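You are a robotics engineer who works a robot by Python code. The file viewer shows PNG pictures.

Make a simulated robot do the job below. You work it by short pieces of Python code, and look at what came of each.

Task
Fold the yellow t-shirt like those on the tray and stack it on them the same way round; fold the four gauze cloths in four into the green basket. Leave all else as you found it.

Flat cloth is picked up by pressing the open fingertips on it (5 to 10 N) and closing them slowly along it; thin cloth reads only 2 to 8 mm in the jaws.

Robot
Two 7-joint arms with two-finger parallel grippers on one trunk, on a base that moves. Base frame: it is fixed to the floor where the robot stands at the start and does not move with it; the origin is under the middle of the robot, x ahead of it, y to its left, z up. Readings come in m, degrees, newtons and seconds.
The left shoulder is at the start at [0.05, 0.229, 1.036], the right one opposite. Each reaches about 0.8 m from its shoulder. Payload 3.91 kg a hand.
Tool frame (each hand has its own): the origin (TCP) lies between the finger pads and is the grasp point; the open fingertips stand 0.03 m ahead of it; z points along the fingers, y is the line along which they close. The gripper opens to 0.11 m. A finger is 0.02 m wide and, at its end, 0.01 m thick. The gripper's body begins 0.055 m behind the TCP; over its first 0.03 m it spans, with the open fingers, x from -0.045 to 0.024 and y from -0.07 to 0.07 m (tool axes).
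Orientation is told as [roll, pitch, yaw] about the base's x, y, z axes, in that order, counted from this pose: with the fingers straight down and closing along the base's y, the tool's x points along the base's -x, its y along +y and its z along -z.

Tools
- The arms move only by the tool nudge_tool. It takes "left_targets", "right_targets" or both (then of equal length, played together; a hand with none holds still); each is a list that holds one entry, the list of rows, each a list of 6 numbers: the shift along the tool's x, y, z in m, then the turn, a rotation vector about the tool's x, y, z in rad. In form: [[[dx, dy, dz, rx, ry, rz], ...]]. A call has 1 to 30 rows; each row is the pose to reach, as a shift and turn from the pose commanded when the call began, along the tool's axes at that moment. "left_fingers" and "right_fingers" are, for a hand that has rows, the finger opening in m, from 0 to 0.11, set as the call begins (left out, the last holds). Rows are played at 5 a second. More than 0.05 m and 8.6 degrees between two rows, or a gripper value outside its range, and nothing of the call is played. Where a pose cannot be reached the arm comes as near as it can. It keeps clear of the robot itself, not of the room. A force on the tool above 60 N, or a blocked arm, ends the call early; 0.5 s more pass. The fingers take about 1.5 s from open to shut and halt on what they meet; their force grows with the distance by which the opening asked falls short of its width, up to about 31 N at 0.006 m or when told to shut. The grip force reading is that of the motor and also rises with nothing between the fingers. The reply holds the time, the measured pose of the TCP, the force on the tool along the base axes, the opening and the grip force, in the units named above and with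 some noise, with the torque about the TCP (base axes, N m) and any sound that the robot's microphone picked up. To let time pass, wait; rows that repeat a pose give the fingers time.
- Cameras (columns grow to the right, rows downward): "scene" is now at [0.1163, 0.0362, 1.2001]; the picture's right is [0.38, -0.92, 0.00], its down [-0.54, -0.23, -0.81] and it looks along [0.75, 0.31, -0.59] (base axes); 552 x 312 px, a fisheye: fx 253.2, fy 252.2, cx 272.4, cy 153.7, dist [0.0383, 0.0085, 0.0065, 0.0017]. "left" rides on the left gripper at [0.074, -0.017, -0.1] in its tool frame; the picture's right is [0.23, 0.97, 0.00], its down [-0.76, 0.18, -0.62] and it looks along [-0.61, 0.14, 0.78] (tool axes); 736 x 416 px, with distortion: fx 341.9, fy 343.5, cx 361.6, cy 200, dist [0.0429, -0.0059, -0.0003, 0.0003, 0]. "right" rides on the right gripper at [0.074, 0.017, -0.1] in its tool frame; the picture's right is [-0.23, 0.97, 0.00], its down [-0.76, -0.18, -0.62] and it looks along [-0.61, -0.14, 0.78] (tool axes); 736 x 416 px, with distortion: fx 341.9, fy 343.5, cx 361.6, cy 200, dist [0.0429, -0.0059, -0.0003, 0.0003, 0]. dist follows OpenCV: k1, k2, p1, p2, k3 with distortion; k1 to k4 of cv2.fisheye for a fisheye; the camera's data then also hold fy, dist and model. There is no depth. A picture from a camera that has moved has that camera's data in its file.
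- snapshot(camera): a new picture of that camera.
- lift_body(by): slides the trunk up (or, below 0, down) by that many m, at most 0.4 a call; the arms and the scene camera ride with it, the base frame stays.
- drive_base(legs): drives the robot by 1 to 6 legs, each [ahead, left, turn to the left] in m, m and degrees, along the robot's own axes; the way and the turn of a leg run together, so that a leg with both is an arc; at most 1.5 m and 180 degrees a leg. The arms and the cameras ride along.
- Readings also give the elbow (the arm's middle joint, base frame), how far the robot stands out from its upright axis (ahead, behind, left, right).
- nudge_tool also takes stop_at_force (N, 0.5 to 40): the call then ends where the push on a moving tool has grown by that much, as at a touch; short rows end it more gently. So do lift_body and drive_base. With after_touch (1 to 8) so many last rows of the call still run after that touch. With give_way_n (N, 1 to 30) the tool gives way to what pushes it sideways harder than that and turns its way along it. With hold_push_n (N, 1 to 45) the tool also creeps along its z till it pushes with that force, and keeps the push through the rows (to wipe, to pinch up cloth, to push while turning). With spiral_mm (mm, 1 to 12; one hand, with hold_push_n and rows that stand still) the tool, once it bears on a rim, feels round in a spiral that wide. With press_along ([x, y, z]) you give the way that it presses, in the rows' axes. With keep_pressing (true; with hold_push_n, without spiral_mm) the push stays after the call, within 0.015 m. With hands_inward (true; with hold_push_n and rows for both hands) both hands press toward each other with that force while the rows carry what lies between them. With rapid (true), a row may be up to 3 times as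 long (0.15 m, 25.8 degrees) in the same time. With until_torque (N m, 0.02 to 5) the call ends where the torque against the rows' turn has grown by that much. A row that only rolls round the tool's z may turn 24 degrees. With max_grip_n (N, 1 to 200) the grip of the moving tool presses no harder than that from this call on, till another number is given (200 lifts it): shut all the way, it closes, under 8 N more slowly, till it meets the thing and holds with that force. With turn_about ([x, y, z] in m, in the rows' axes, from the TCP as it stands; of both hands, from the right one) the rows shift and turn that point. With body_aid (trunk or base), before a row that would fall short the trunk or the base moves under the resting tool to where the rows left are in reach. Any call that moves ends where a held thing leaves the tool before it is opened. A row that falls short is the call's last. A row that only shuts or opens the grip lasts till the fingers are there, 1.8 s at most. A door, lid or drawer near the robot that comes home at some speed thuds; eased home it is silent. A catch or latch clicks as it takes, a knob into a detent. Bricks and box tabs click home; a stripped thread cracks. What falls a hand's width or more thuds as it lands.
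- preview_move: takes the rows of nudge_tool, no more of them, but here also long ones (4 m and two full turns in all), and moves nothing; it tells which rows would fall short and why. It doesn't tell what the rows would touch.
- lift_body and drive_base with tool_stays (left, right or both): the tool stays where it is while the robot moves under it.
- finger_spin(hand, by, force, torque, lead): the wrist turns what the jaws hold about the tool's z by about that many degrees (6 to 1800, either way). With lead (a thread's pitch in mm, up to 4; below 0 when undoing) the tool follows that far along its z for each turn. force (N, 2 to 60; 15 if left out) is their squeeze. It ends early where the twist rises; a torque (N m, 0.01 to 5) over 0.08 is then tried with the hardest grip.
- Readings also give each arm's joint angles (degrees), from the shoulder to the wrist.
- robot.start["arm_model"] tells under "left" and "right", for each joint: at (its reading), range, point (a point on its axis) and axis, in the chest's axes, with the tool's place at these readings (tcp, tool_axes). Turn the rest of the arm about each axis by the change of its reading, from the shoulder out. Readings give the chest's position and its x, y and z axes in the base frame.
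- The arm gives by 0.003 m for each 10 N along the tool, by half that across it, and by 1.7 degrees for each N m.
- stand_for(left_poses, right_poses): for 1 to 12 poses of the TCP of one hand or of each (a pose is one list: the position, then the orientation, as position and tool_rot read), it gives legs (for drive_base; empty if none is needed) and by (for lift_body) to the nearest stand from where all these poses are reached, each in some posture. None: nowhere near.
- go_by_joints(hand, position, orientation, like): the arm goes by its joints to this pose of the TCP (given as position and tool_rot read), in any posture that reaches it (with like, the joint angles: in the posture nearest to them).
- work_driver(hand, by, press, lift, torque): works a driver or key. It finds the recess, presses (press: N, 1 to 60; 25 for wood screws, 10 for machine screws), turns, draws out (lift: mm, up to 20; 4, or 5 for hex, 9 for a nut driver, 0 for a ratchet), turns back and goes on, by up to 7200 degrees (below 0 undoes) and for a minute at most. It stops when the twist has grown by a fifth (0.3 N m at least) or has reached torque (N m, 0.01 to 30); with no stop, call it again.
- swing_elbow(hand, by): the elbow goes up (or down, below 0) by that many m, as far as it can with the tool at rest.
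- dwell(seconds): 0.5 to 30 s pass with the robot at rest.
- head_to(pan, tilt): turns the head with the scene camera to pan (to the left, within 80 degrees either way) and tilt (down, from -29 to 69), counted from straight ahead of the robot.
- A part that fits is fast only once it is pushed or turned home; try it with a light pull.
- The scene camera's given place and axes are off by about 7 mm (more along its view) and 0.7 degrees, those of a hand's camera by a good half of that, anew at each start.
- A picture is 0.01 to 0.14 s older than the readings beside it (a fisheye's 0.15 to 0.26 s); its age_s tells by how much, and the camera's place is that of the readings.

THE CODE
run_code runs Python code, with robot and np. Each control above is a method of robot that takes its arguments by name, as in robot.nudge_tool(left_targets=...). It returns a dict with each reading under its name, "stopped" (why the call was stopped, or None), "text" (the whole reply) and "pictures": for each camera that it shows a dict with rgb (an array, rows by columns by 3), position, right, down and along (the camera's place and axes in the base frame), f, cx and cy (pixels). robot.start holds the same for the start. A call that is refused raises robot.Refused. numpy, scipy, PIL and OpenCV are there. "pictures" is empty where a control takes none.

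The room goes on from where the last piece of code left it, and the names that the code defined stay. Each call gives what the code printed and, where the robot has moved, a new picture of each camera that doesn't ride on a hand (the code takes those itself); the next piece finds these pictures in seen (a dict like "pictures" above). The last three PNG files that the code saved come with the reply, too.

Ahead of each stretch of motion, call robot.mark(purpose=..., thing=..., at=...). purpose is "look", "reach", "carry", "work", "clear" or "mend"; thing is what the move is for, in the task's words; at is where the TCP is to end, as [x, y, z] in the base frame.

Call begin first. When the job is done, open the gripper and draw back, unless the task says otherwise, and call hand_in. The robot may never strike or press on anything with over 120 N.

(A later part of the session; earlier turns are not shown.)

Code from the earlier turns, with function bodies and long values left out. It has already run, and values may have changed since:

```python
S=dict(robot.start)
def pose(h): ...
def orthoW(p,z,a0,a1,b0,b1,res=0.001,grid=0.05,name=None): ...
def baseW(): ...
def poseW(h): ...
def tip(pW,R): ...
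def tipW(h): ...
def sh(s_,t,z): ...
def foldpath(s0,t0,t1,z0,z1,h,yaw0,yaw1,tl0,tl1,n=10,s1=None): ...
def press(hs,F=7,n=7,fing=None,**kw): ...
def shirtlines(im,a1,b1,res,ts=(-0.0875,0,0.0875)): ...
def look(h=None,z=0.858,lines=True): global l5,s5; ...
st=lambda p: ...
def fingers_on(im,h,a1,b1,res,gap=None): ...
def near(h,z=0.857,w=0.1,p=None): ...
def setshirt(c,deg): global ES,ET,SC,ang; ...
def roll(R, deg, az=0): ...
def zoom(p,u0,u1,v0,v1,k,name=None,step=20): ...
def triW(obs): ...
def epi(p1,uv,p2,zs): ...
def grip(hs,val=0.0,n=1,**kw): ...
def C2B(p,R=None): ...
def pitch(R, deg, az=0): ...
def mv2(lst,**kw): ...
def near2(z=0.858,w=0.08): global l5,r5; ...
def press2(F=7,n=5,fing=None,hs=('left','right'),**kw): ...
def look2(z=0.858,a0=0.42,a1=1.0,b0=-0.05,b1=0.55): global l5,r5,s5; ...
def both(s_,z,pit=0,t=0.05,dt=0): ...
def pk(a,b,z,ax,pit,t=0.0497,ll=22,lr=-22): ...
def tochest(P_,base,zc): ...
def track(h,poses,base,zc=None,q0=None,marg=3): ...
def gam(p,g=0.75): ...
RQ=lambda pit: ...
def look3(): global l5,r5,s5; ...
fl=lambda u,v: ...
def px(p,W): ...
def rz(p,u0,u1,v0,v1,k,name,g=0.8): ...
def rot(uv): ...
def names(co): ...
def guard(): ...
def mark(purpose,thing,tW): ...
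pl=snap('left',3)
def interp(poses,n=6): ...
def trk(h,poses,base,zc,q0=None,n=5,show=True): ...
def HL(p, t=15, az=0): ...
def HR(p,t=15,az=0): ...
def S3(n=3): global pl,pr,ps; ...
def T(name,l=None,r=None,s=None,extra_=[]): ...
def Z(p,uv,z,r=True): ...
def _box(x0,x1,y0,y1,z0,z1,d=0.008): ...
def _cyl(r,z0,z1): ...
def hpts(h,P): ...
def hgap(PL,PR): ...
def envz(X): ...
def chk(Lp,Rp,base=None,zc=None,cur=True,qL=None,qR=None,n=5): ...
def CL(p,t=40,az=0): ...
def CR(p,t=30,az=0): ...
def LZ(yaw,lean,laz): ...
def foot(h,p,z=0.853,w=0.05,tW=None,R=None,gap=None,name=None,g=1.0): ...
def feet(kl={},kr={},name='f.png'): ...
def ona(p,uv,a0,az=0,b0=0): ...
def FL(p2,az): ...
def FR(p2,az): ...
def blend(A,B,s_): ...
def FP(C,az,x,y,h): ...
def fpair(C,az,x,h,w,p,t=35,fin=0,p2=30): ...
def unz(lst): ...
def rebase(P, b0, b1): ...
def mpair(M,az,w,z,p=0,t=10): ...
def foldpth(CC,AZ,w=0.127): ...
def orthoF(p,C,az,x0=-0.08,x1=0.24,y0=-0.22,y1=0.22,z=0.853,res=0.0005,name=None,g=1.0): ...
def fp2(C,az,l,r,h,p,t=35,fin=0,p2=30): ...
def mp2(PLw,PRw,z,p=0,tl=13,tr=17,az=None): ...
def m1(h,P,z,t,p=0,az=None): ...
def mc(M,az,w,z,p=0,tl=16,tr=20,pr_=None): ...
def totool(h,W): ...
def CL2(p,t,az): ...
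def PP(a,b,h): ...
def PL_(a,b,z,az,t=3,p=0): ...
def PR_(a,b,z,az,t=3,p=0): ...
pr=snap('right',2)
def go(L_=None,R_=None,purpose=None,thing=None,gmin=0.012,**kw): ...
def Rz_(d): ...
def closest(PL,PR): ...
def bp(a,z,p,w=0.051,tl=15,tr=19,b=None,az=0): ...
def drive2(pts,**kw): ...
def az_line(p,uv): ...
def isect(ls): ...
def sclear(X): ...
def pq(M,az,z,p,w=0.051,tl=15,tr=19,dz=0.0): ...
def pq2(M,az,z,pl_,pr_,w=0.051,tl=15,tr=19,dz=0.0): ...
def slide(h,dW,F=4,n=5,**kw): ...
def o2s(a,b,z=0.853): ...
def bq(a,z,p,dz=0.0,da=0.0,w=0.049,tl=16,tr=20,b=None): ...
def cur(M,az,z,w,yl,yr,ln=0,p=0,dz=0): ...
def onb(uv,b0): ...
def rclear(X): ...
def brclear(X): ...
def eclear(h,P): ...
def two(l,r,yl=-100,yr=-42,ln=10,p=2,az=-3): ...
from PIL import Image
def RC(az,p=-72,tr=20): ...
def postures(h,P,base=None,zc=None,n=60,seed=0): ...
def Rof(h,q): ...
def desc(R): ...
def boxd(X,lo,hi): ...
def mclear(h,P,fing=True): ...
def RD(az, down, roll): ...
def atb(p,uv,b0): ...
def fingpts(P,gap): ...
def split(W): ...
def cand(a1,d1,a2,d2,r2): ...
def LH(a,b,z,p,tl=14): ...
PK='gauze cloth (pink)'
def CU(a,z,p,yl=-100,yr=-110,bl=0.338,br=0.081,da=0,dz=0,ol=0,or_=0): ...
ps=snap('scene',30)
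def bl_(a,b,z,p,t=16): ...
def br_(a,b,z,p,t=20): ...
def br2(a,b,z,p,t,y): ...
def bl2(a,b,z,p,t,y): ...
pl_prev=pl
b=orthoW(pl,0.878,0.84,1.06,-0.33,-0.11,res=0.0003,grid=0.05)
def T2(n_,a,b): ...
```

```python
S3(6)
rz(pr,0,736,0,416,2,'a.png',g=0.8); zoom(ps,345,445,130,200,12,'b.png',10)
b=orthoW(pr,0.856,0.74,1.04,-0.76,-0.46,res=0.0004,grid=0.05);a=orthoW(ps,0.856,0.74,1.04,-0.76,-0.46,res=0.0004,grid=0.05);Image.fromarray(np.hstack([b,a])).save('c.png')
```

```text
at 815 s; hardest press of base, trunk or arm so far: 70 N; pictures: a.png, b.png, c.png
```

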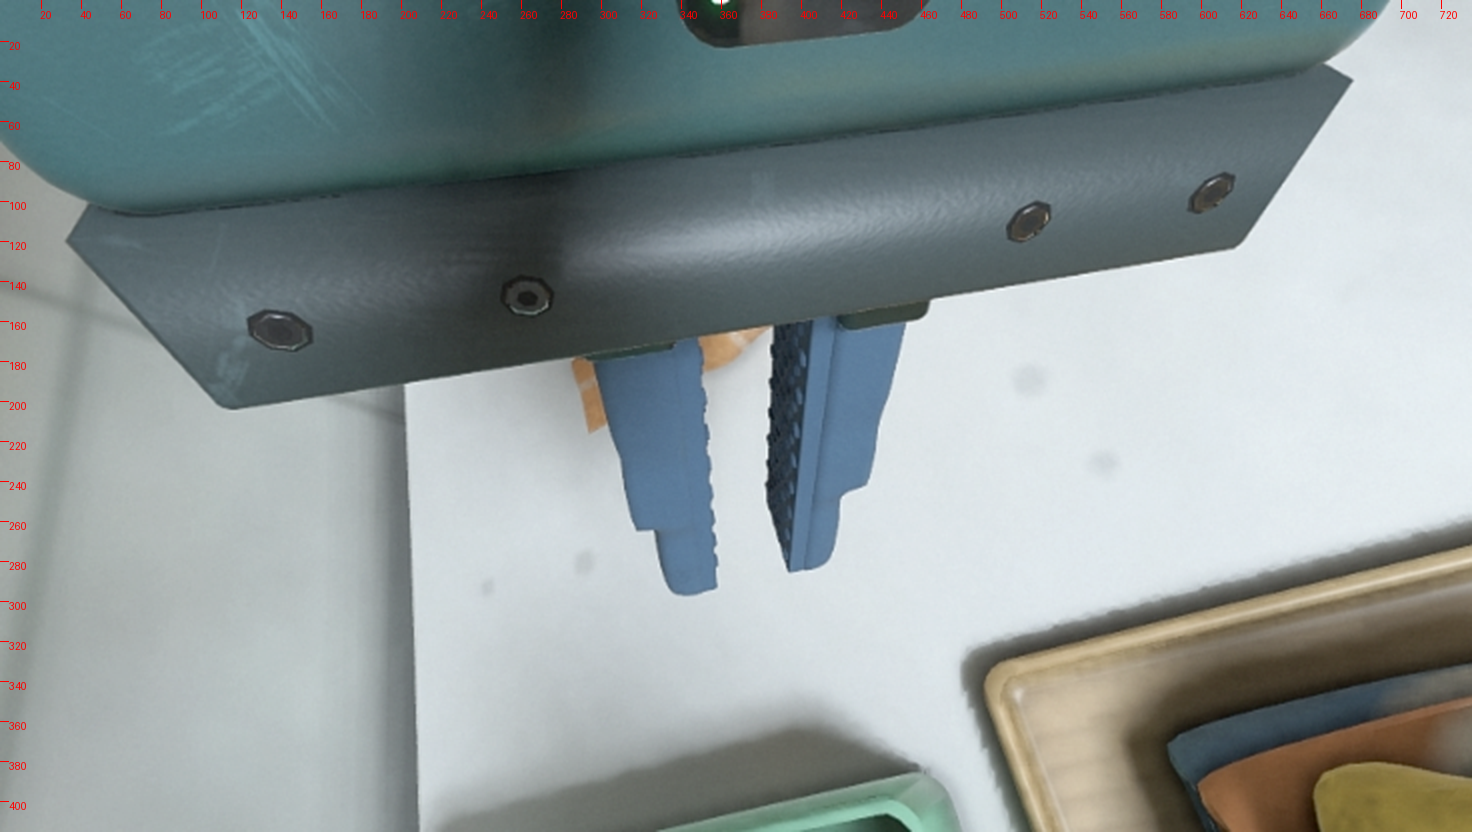

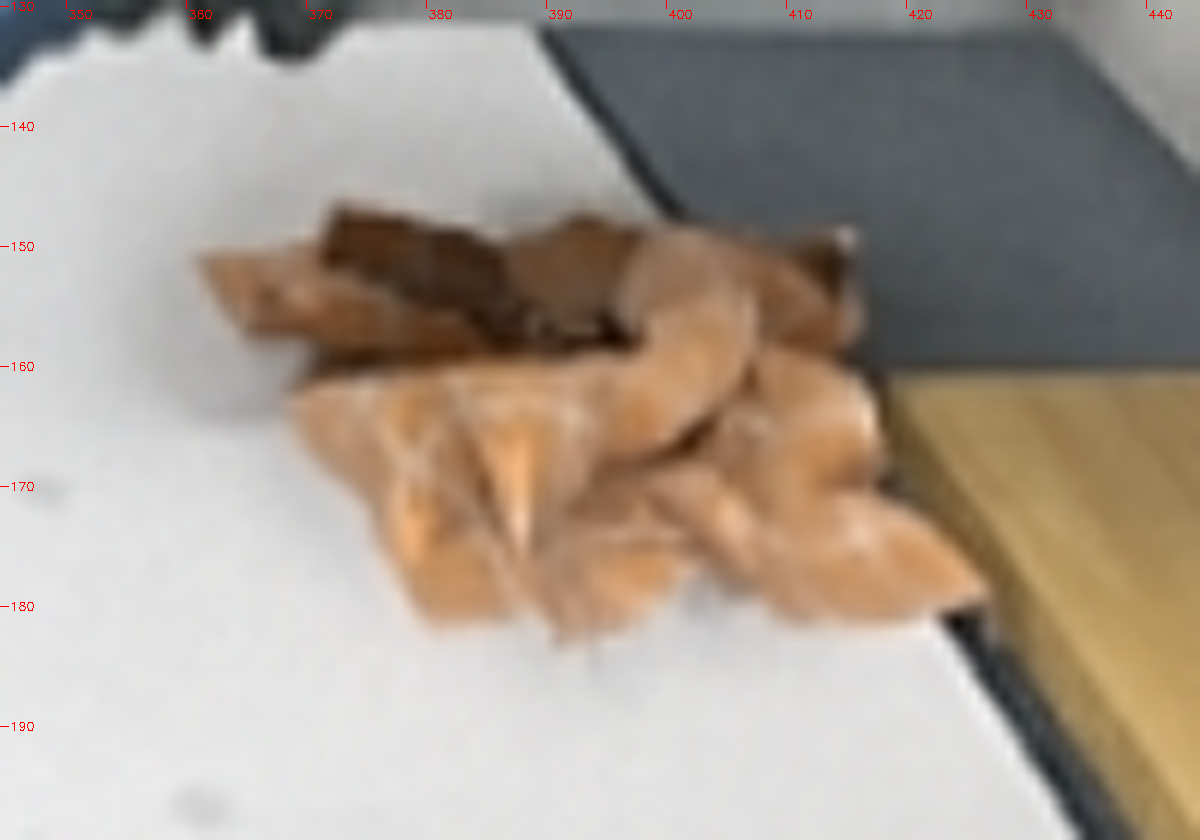

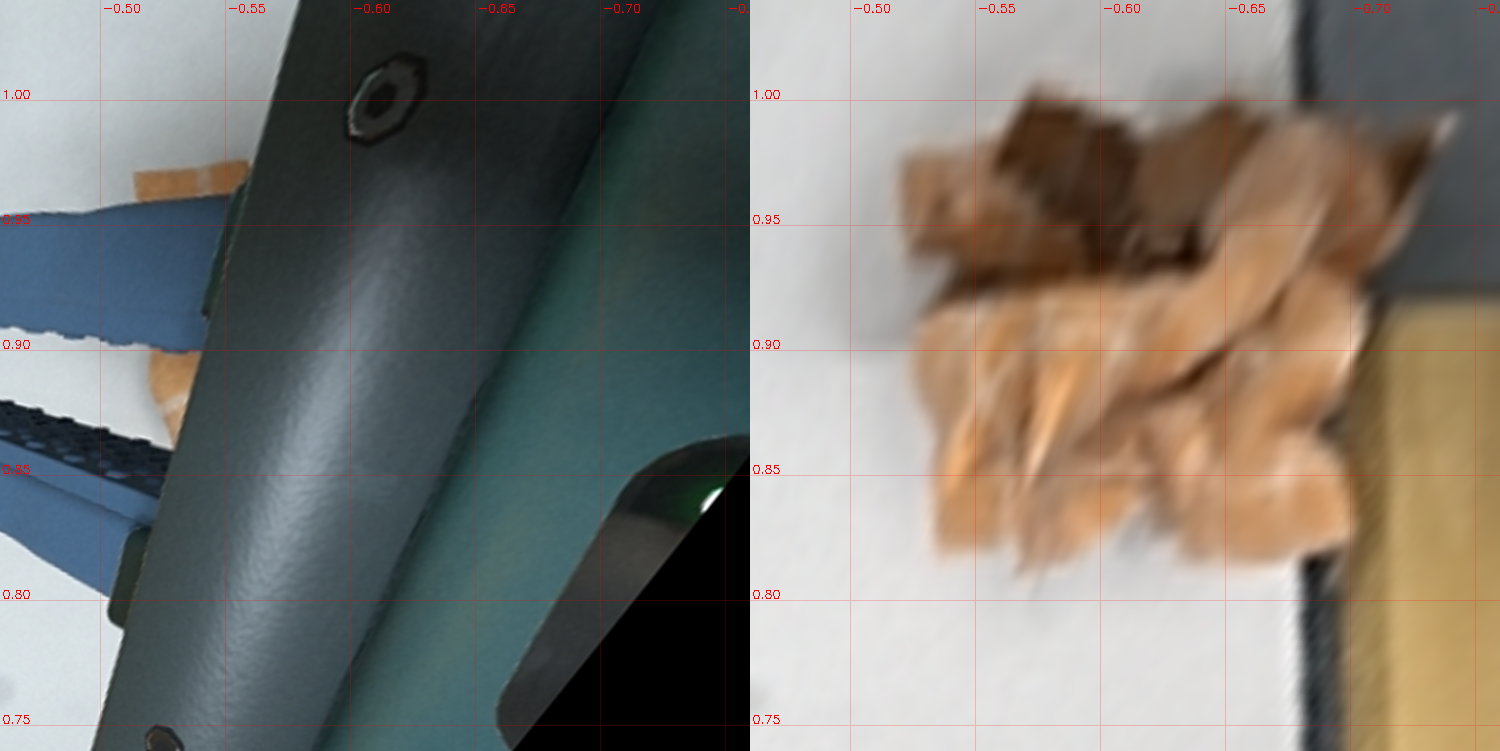

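```python
print(baseW())
qL0=np.array(S['left_joint angles'],float); qR0=np.array(S['right_joint angles'],float)
def reach(h,P,base,zc,q0):
    er,Q,EL=trk(h,[P,P,P],base,zc,q0,2,False); return round(er[-1],4),np.round(Q[-1]).astype(int).tolist(),np.round(EL[-1],2).tolist()
for base in [(0.17,-0.365,-20),(0.174,-0.38,-15),(0.174,-0.395,-7)]:
  for zc in (1.15,1.10):
    out=[]
    for yaw in (-90,-75):
      for lean in (0,4,8,12,16,20,25):
        r_=reach('left',tip([0.826,-0.545,0.853],LZ(yaw,lean,yaw)),base,zc,[85,-5,-95,30,80,-70,-50])
        if r_[0]<0.001 and r_[1][3]>=14: out.append((yaw,lean,r_[1])); break
    for a_ in (0.82,0.80,0.78,0.76,0.74,0.72,0.70):
        r_=reach('right',tip([a_,-0.63,0.853],LZ(-110,0,0)),base,zc,[100,10,-110,40,-77,70,-50])
        if r_[0]<0.001 and r_[1][3]>=14: out.append((a_,r_[1],r_[2])); break
    print(base,zc,out)
```

```text
(np.float64(0.17896720985995906), np.float64(-0.22498050536644587), 0.29999999999999893)
(0.17, -0.365, -20) 1.15 [(-90, 25, [79, -1, -79, 15, 98, -69, -60]), (-75, 20, [80, 2, -84, 27, 91, -67, -33]), (0.74, [86, -7, -110, 21, -73, 79, -63], [0.44, -0.65, 1.12])]
(0.17, -0.365, -20) 1.1 [(-90, 25, [83, 4, -79, 25, 97, -72, -53]), (-75, 16, [85, -2, -84, 21, 92, -75, -34]), (0.74, [92, -4, -109, 27, -72, 83, -60], [0.44, -0.66, 1.1])]
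(0.174, -0.38, -15) 1.15 [(-75, 25, [78, 1, -82, 29, 92, -63, -36]), (0.76, [87, -1, -111, 28, -73, 78, -58], [0.47, -0.67, 1.13])]
(0.174, -0.38, -15) 1.1 [(-75, 20, [85, -4, -83, 22, 93, -72, -36]), (0.76, [93, 1, -110, 32, -72, 82, -56], [0.47, -0.68, 1.11])]
(0.174, -0.395, -7) 1.15 [(0.8, [86, 1, -110, 18, -72, 80, -62], [0.5, -0.65, 1.12])]
(0.174, -0.395, -7) 1.1 [(0.8, [92, 4, -110, 24, -71, 83, -58], [0.5, -0.67, 1.1])]
at 815 s; hardest press of base, trunk or arm so far: 70 N; pictures: none, as the robot has not moved
```

```python
Pr=tip([0.72,-0.50,1.01],LZ(-100,12,10))
# predicted arm postures at the new stand
qR=None
for b_ in [(0.179,-0.225,0.3),(0.176,-0.27,-6.5),(0.173,-0.32,-13),(0.17,-0.365,-20)]:
    er,Q,EL=trk('right',[pose('right') if qR is None else Pr,Pr,Pr],b_,1.15,qR,3,False); qR=Q[-1]; print(b_,round(er.max(),4),np.round(qR).astype(int).tolist(),np.round(EL[-1],2))
ok=go(None,[Pr],'clear',PK,v=0.15,w=30,rf=0.026)
```

```text
(0.179, -0.225, 0.3) 0.0001 [119, 49, -118, 92, -77, 74, -42] [ 0.43 -0.67  1.25]
(0.176, -0.27, -6.5) 0.0 [115, 32, -114, 84, -74, 72, -40] [ 0.43 -0.68  1.26]
(0.173, -0.32, -13) 0.0 [112, 16, -111, 74, -72, 72, -39] [ 0.43 -0.68  1.26]
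(0.17, -0.365, -20) 0.0 [109, -1, -108, 60, -70, 74, -42] [ 0.42 -0.67  1.24]
min gap 0.130 env 0.079 elbR b -0.67
preview 6 rows: every row is in reach
  > right joints allow a turn about the tool's z of: [220.0, -130.0]
  > hardest press of base, trunk or arm so far: 70 N
  > stops so far: 2
  right [0.8176, -0.3019, 1.0397] [11.3, 4.3, -85.0] F [0.6, 0.8, 0.5] gap 0.0264 0.0 q [117.6, 48.9, -115.9, 91.2, -77.9, 74.7, -41.1]
  t 816.5 base [0.2305, -0.1718, 15.1] chest [0.2297, -0.1735, 1.1499]
at 816 s; hardest press of base, trunk or arm so far: 70 N; pictures: scene
```

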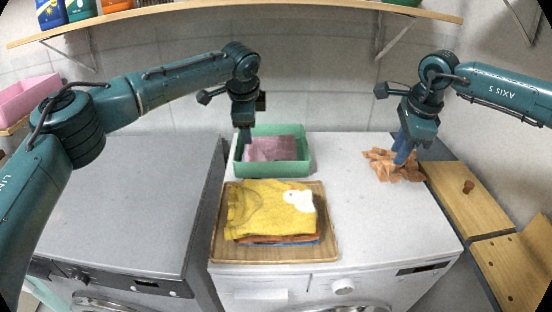

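```python
mark('reach',PK,[0.855,-0.165,1.005])
drive2([(0.17,-0.365,-20)],tool_stays='both')
print(tipW('left'),tipW('right'))
S3(5)
rz(pr,150,600,150,416,3,'a.png',g=0.8); zoom(ps,100,400,100,260,4,'b.png',20)
b=orthoW(pr,0.856,0.74,1.04,-0.76,-0.46,res=0.0004,grid=0.05);a=orthoW(ps,0.856,0.74,1.04,-0.76,-0.46,res=0.0004,grid=0.05);Image.fromarray(np.hstack([b,a])).save('c.png')
```

```text
> hardest press of base, trunk or arm so far: 70 N
  > stops so far: 2
  left [0.855, 0.0602, 1.032] [26.1, 0.3, -75.0] F [0.0, 1.0, 0.2] gap 0.0702 0.1 q [103.9, 63.0, -99.6, 87.7, 77.4, -74.8, -43.8]
  right [0.8174, -0.2961, 1.0393] [11.5, 4.3, -84.7] F [0.7, 0.5, 0.4] gap 0.0264 0.0 q [108.3, -1.7, -106.6, 59.5, -71.3, 74.4, -41.4]
  t 820.0 base [0.2561, -0.3078, -5.0] chest [0.2571, -0.3099, 1.1497]
  legs [[0.015, -0.14, -20.3]] took 3.5 baseW [  0.169  -0.363 -19.8  ]
[ 0.8552 -0.16    1.0051] [ 0.7209 -0.4939  1.01  ]
at 820 s; hardest press of base, trunk or arm so far: 70 N; pictures: scene, a.png, b.png, c.png
```

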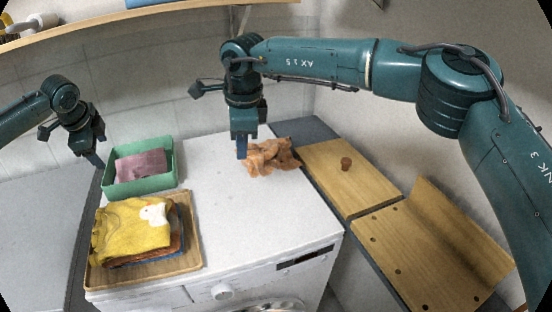

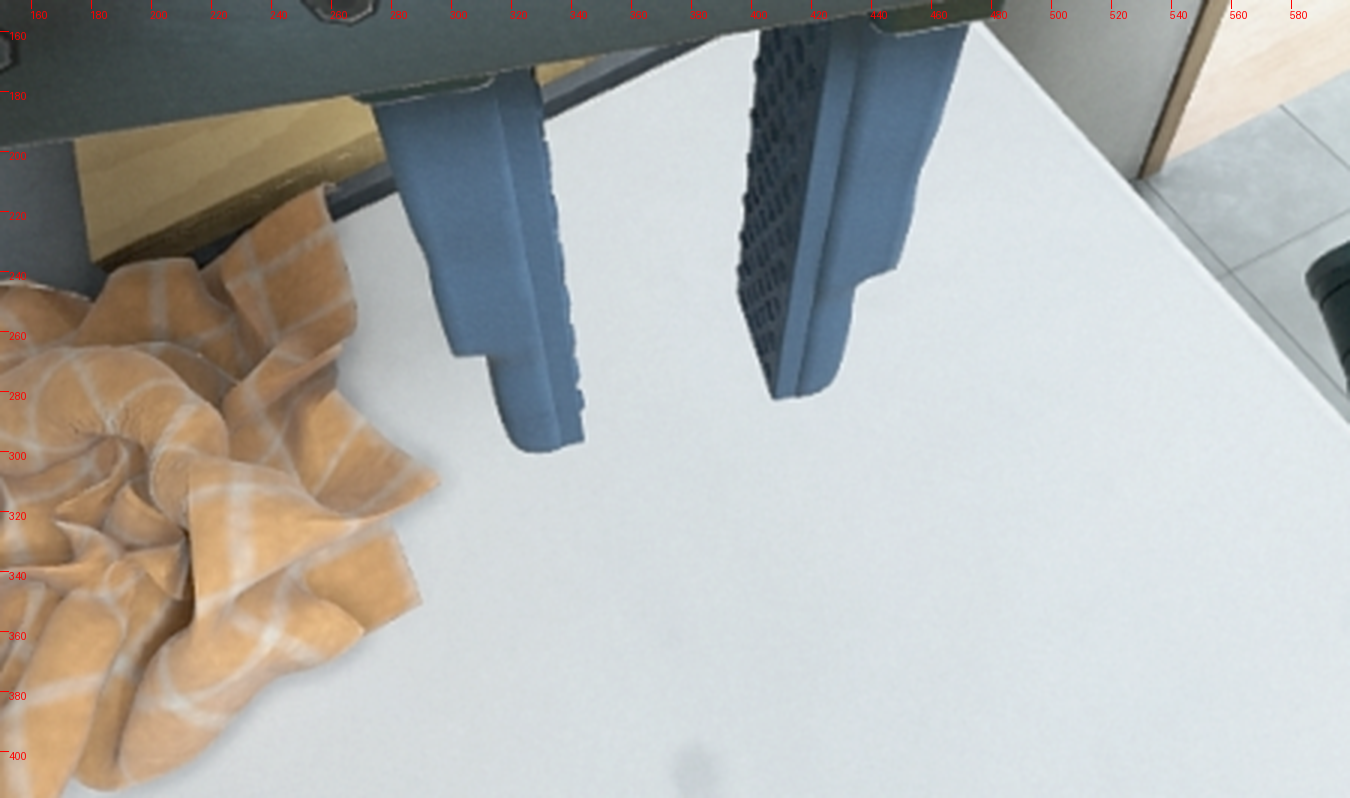

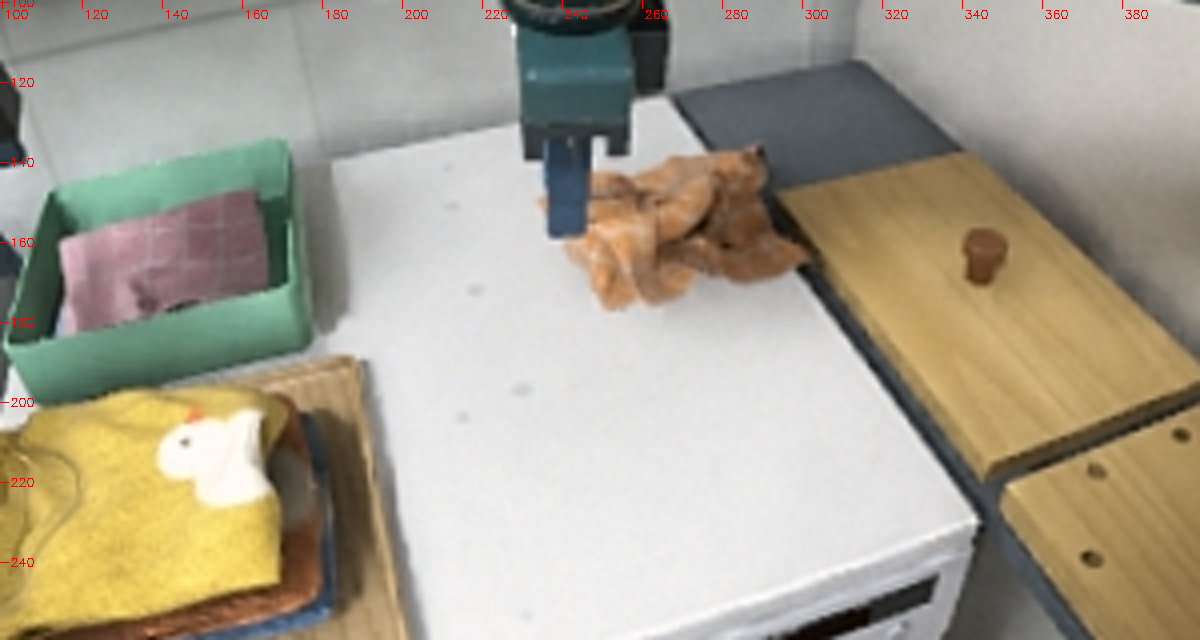

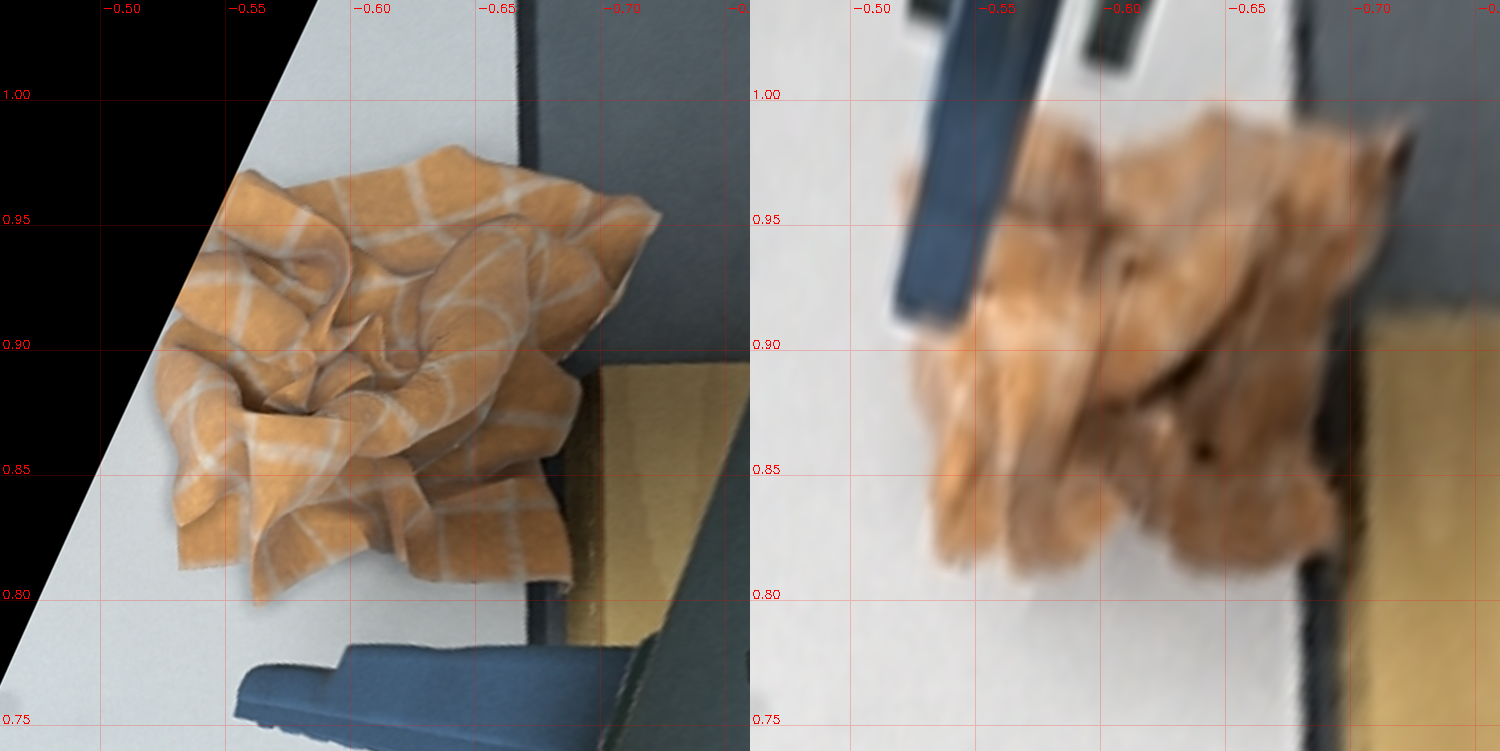

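```python
b0=orthoW(pl,0.88,0.84,1.06,-0.33,-0.11,res=0.0003,grid=0.05)
Lp=[tip([0.88,-0.19,0.99],LZ(-135,16,0)),tip([0.908,-0.21,0.935],LZ(-178,8,2))]
for P_ in [tip([0.912,-0.21,0.868],LZ(-178,8,2)),tip([0.975,-0.213,0.915],LZ(-172,22,8)),tip([0.996,-0.213,0.876],LZ(-172,24,8))]:
    print(reach('left',P_,baseW(),1.15,trk('left',[pose('left')]+Lp,baseW(),1.15,None,4,False)[1][-1]),eclear('left',P_))
ok=go(Lp,None,'work',PK,v=0.1,w=38,lf=0.04)
S3(5)
rz(pl,100,640,130,416,2,'a.png',g=0.7)
b=orthoW(pl,0.88,0.84,1.06,-0.33,-0.11,res=0.0003,grid=0.05);Image.fromarray(np.hstack([b0,b])).save('c.png')
```

```text
(np.float64(0.0001), [87, 32, -100, 36, 94, -74, -155], [0.6, -0.12, 1.13]) 0.03490999629983049
(np.float64(0.0001), [89, 27, -101, 26, 89, -65, -150], [0.6, -0.15, 1.14]) 0.11931516205583748
(np.float64(0.0086), [83, 18, -97, 8, 90, -59, -160], [0.6, -0.19, 1.11]) 0.08434821496121014
min gap 0.163 env 0.040 elbR b -0.67
preview 13 rows: every row is in reach
  > left joints allow a turn about the tool's z of: [20.0, -320.0]
  > hardest press of base, trunk or arm so far: 70 N
  > stops so far: 2
  left [0.9272, 0.0285, 0.9654] [0.1, 8.0, -163.1] F [-0.1, 1.1, 0.3] gap 0.0397 0.1 q [92.9, 35.7, -96.9, 41.2, 91.8, -81.2, -152.5]
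  t 823.7 base [0.2561, -0.3079, -5.0] chest [0.2569, -0.3101, 1.1497]
at 824 s; hardest press of base, trunk or arm so far: 70 N; pictures: scene, a.png, c.png
```

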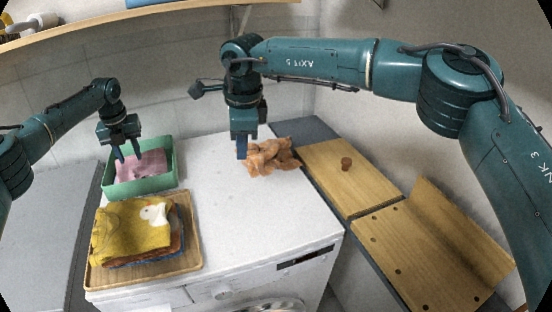

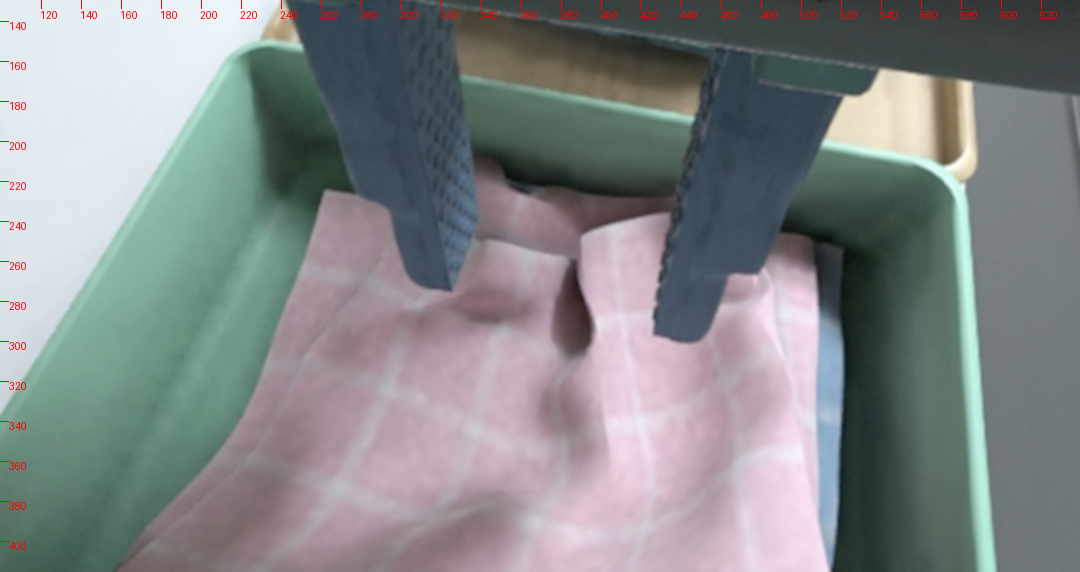

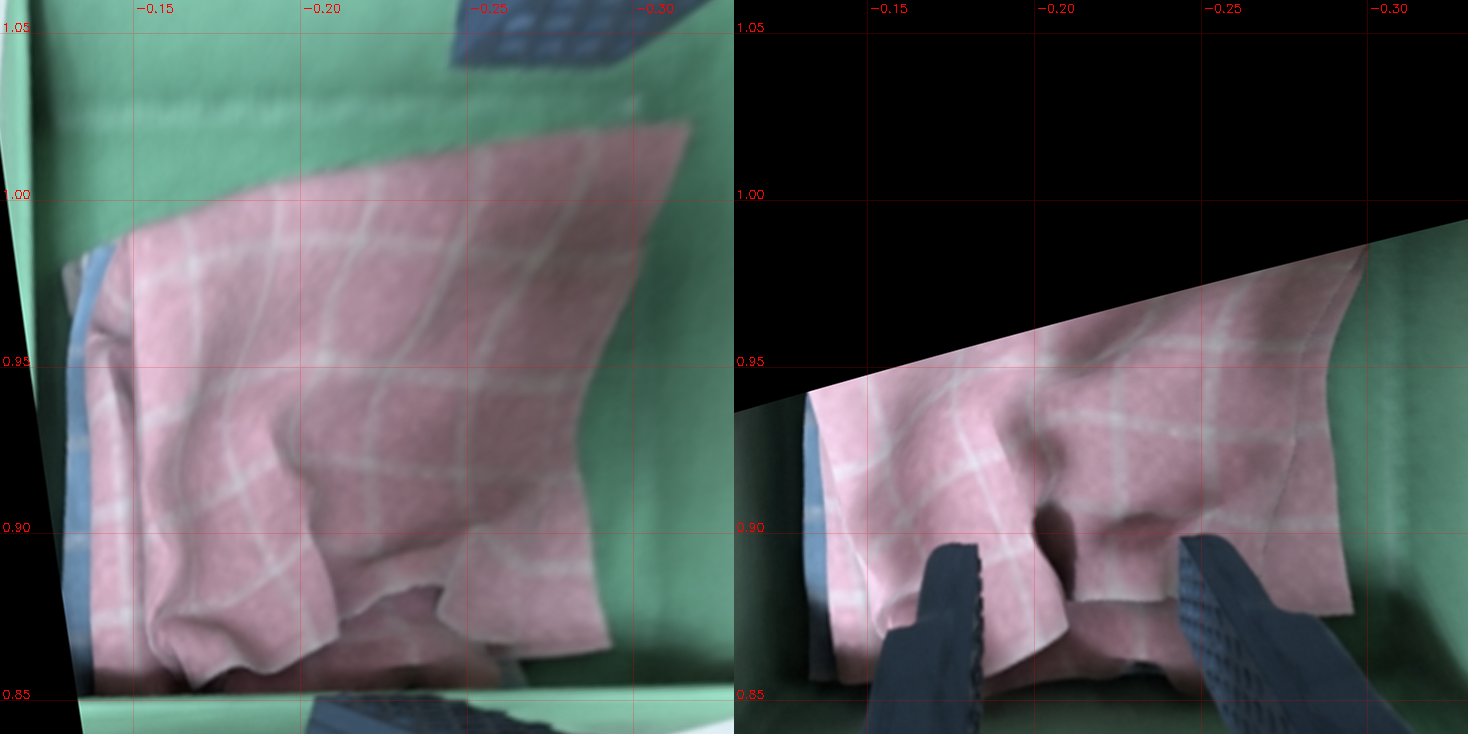

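```python
T2('L1 corner',(457.5,269),(262,204))
T2('pleat tip',(442,385),(390,227))
T2('c1 l2',(384,321),(293,305))
T2('c2 l2',(372,357),(337,324))
T2('c1 l3',(354,315),(267,354))
T2('c3 l3',(330,378),(362,371))
rz(pl,140,540,180,416,3,'a.png',g=0.7)
```

```text
L1 corner [ 0.8641 -0.297   0.8829] [0.0033, 0.0033]
pleat tip [ 0.8641 -0.2104  0.891 ] [0.0021, 0.0021]
c1 l2 [ 0.9199 -0.2552  0.8743] [0.0025, 0.0025]
c2 l2 [ 0.9234 -0.2273  0.8731] [0.002, 0.002]
c1 l3 [ 0.9483 -0.2589  0.874 ] [0.0025, 0.0025]
c3 l3 [ 0.9444 -0.2056  0.887 ] [0.0017, 0.0017]
at 824 s; hardest press of base, trunk or arm so far: 70 N; pictures: a.png
```

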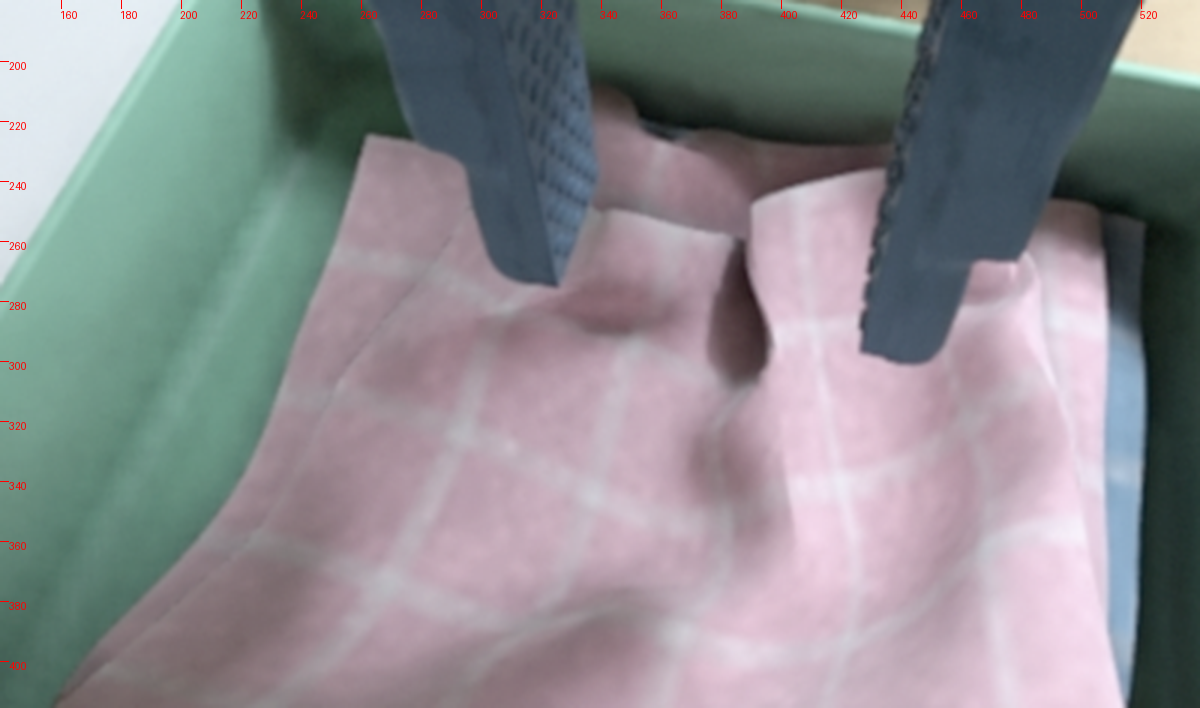

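```python
T2('L1 corner',(457.5,269),(262,224))
T2('pleat tip',(442,385),(390,247))
T2('c1 l2',(384,321),(293,324))
T2('c2 l2',(372,357),(337,344))
T2('c1 l3',(354,315),(267,374))
T2('c3 l3',(330,378),(362,391))
```

```text
L1 corner [ 0.869  -0.3045  0.8648] [0.0002, 0.0002]
pleat tip [ 0.8691 -0.2116  0.8755] [0.0008, 0.0008]
c1 l2 [ 0.9271 -0.2585  0.86  ] [0.0003, 0.0003]
c2 l2 [ 0.9311 -0.2291  0.859 ] [0.0007, 0.0007]
c1 l3 [ 0.9567 -0.2621  0.8606] [0.0003, 0.0003]
c3 l3 [ 0.9518 -0.2061  0.8762] [0.0004, 0.0004]
at 824 s; hardest press of base, trunk or arm so far: 70 N; pictures: none, as the robot has not moved
```

```python
ok=go([tip([0.908,-0.211,0.871],LZ(-178,8,2))],None,'work',PK,v=0.06,w=30)
if ok:
    F0=S['left_wrist_force'][2]
    press('left',F0+2.2,5)
```

```text
min gap 0.173 env 0.038 elbR b -0.67
preview 7 rows: every row is in reach
  > left joints allow a turn about the tool's z of: [10.0, -320.0]
  > hardest press of base, trunk or arm so far: 70 N
  > stops so far: 2
  left [0.9277, 0.0268, 0.9005] [0.0, 8.0, -163.1] F [0.2, 1.3, 0.6] gap 0.0397 0.1 q [86.0, 34.2, -97.2, 38.7, 91.7, -74.4, -153.0]
  t 825.4 base [0.2561, -0.3079, -5.0] chest [0.2571, -0.3102, 1.1526]
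  > left_mean force: [0.02, 1.19, 0.38]
  > right_mean force: [0.4, 0.3, 0.79]
  > left joints allow a turn about the tool's z of: [10.0, -320.0]
  > hardest press of base, trunk or arm so far: 70 N
  > stops so far: 2
  left tip [ 0.908  -0.2108  0.8665] F [0.0, 1.2, 0.7] gap 0.0397 0.0 t 826.7
at 827 s; hardest press of base, trunk or arm so far: 70 N; pictures: scene
```

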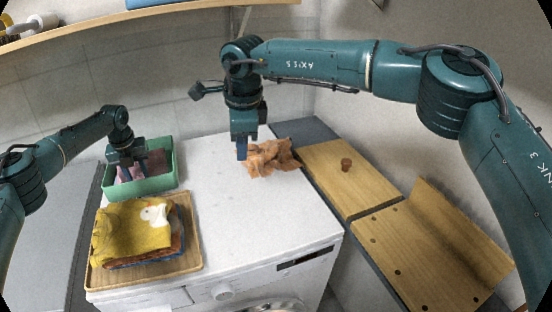

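```python
press('left',3.0,4)
slide('left',(0.0,-0.012),2.5,3,left_fingers=0.066)
S3(4)
rz(pl,100,640,130,416,2,'a.png',g=0.7)
```

```text
> left_mean force: [-0.01, 1.29, 1.17]
  > right_mean force: [0.37, 0.24, 0.79]
  > left joints allow a turn about the tool's z of: [10.0, -320.0]
  > hardest press of base, trunk or arm so far: 70 N
  > stops so far: 2
  left tip [ 0.908  -0.2107  0.8649] F [0.0, 1.5, 1.5] gap 0.0397 0.2 t 827.8
  left tip [ 0.9081 -0.2227  0.8644] F [-0.3, 2.2, 2.5] gap 0.0658 0.0 t 829.0
at 829 s; hardest press of base, trunk or arm so far: 70 N; pictures: scene, a.png
```

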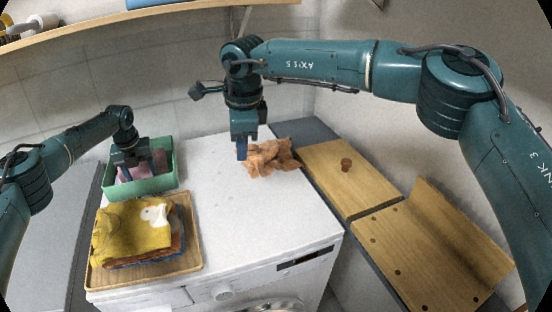

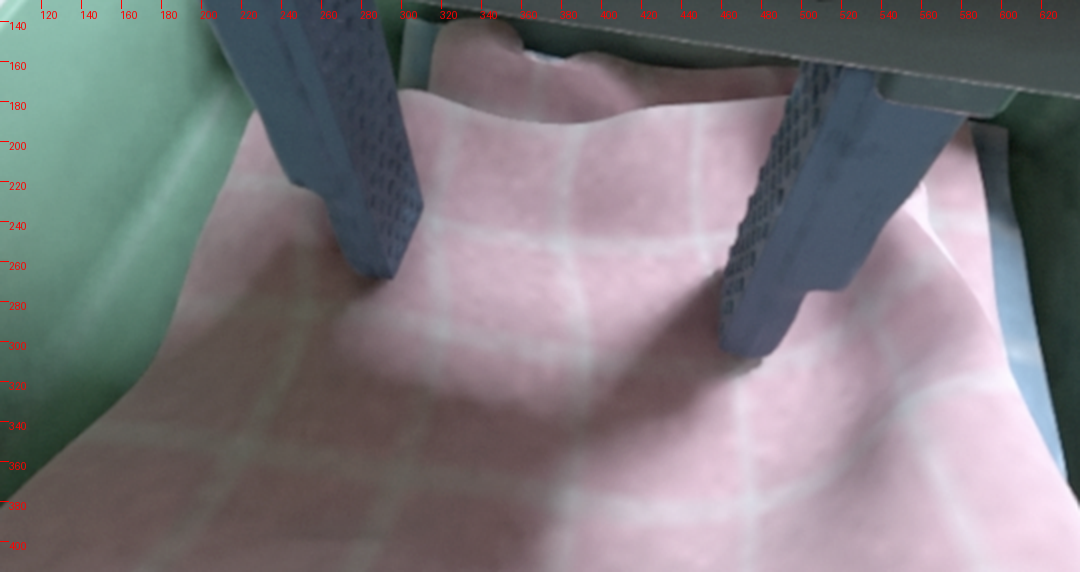

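```python
Lp=[tip([0.915,-0.22,0.892],LZ(-177,11,3)),tip([0.955,-0.214,0.915],LZ(-173,20,7)),tip([0.979,-0.213,0.897],LZ(-172,26,8)),tip([0.995,-0.212,0.874],LZ(-172,29,8))]
ok=go(Lp,None,'work',PK,v=0.06,w=25,lf=0.075)
S3(4)
rz(pl,0,736,100,416,2,'a.png',g=0.7);zoom(ps,90,200,115,210,8,'b.png',10)
```

```text
min gap 0.166 env 0.031 elbR b -0.67
preview 12 rows: every row is in reach
  > left joints allow a turn about the tool's z of: [20.0, -320.0]
  > hardest press of base, trunk or arm so far: 70 N
  > stops so far: 2
  left [1.0025, 0.0432, 0.8997] [0.0, 28.9, -157.1] F [-0.5, 0.5, 1.3] gap 0.0745 0.0 q [82.7, 25.4, -95.6, 23.6, 80.4, -55.0, -148.2]
  t 832.0 base [0.2561, -0.3079, -5.0] chest [0.2569, -0.3102, 1.1526]
at 832 s; hardest press of base, trunk or arm so far: 70 N; pictures: scene, a.png, b.png
```

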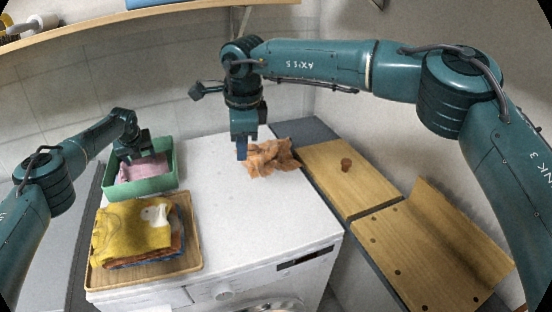

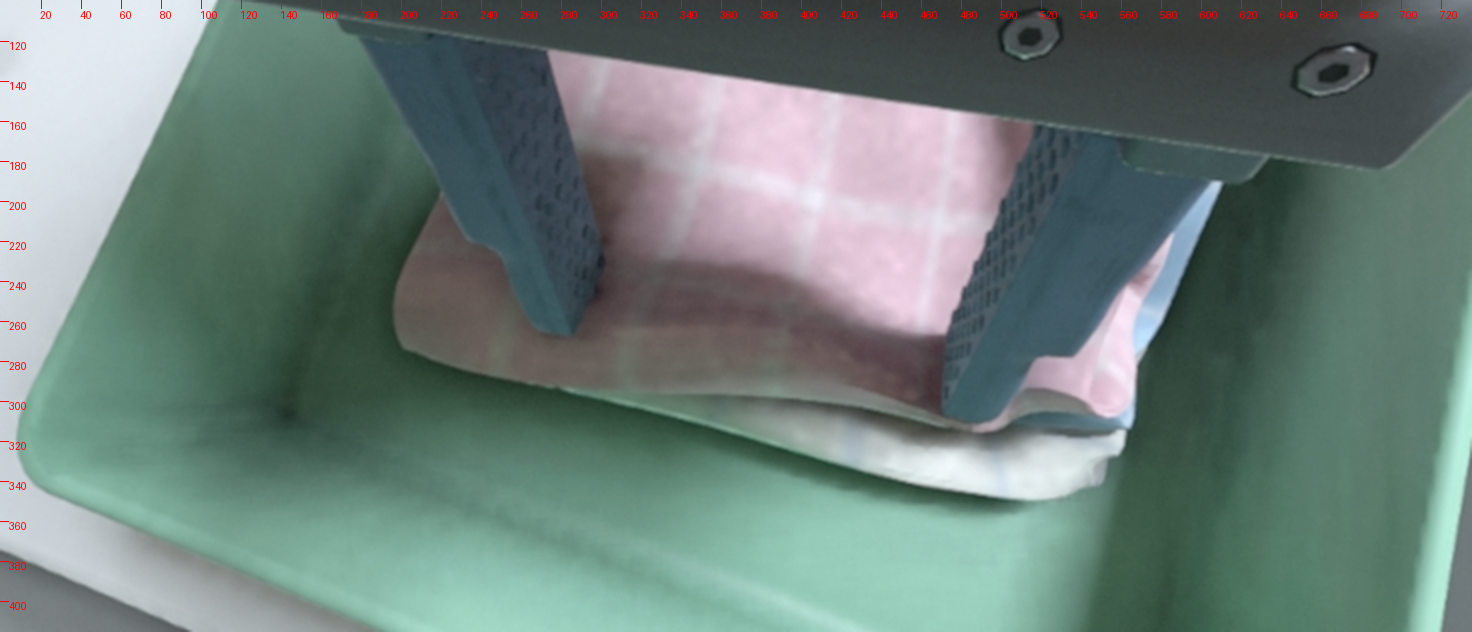

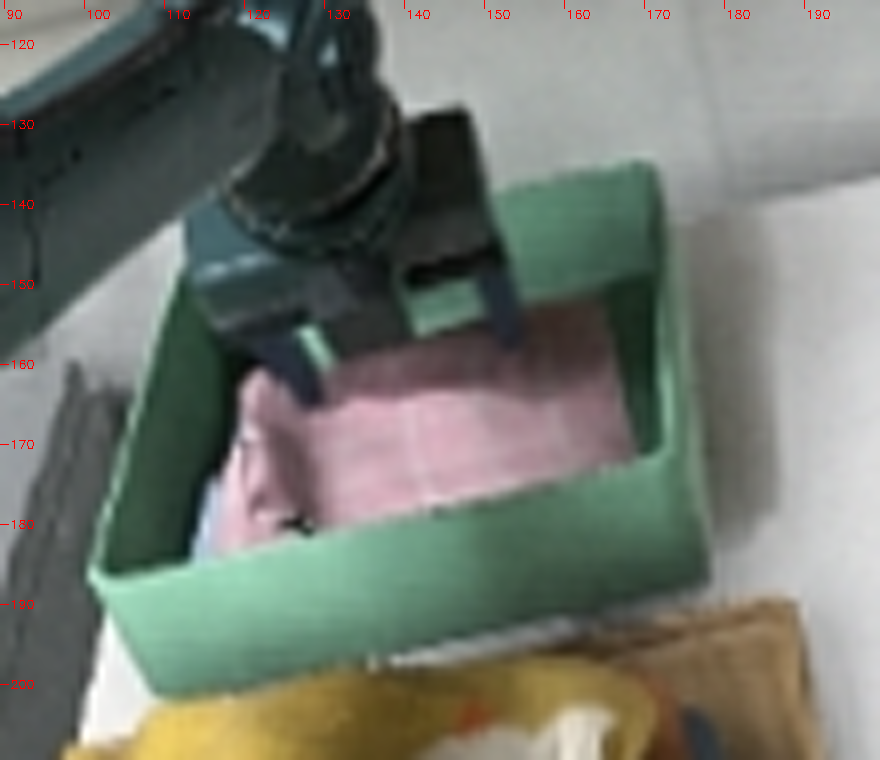

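```python
pl_prev=pl
Lp=[tip([0.988,-0.212,0.91],LZ(-170,26,8)),tip([0.95,-0.205,0.965],LZ(-140,18,0)),tip([0.905,-0.20,1.0],LZ(-100,12,-10))]
ok=go(Lp,None,'clear',PK,v=0.12,w=38)
S3(6)
rz(pl,180,520,130,416,4,'a.png',g=0.7);zoom(ps,90,200,115,210,8,'b.png',10)
b=orthoW(pl,0.875,0.84,1.06,-0.33,-0.11,res=0.0003,grid=0.05);Image.fromarray(b).save('c.png')
```

```text
min gap 0.171 env 0.029 elbR b -0.67
preview 13 rows: every row is in reach
  > left joints allow a turn about the tool's z of: [100.0, -240.0]
  > hardest press of base, trunk or arm so far: 70 N
  > stops so far: 2
  left [0.9205, 0.0378, 1.0287] [12.0, 0.3, -85.4] F [0.0, 1.2, 0.3] gap 0.0748 0.1 q [98.7, 41.2, -94.4, 49.3, 90.1, -83.9, -72.5]
  t 835.1 base [0.2561, -0.3079, -5.0] chest [0.2568, -0.3103, 1.1495]
at 835 s; hardest press of base, trunk or arm so far: 70 N; pictures: scene, a.png, b.png, c.png
```

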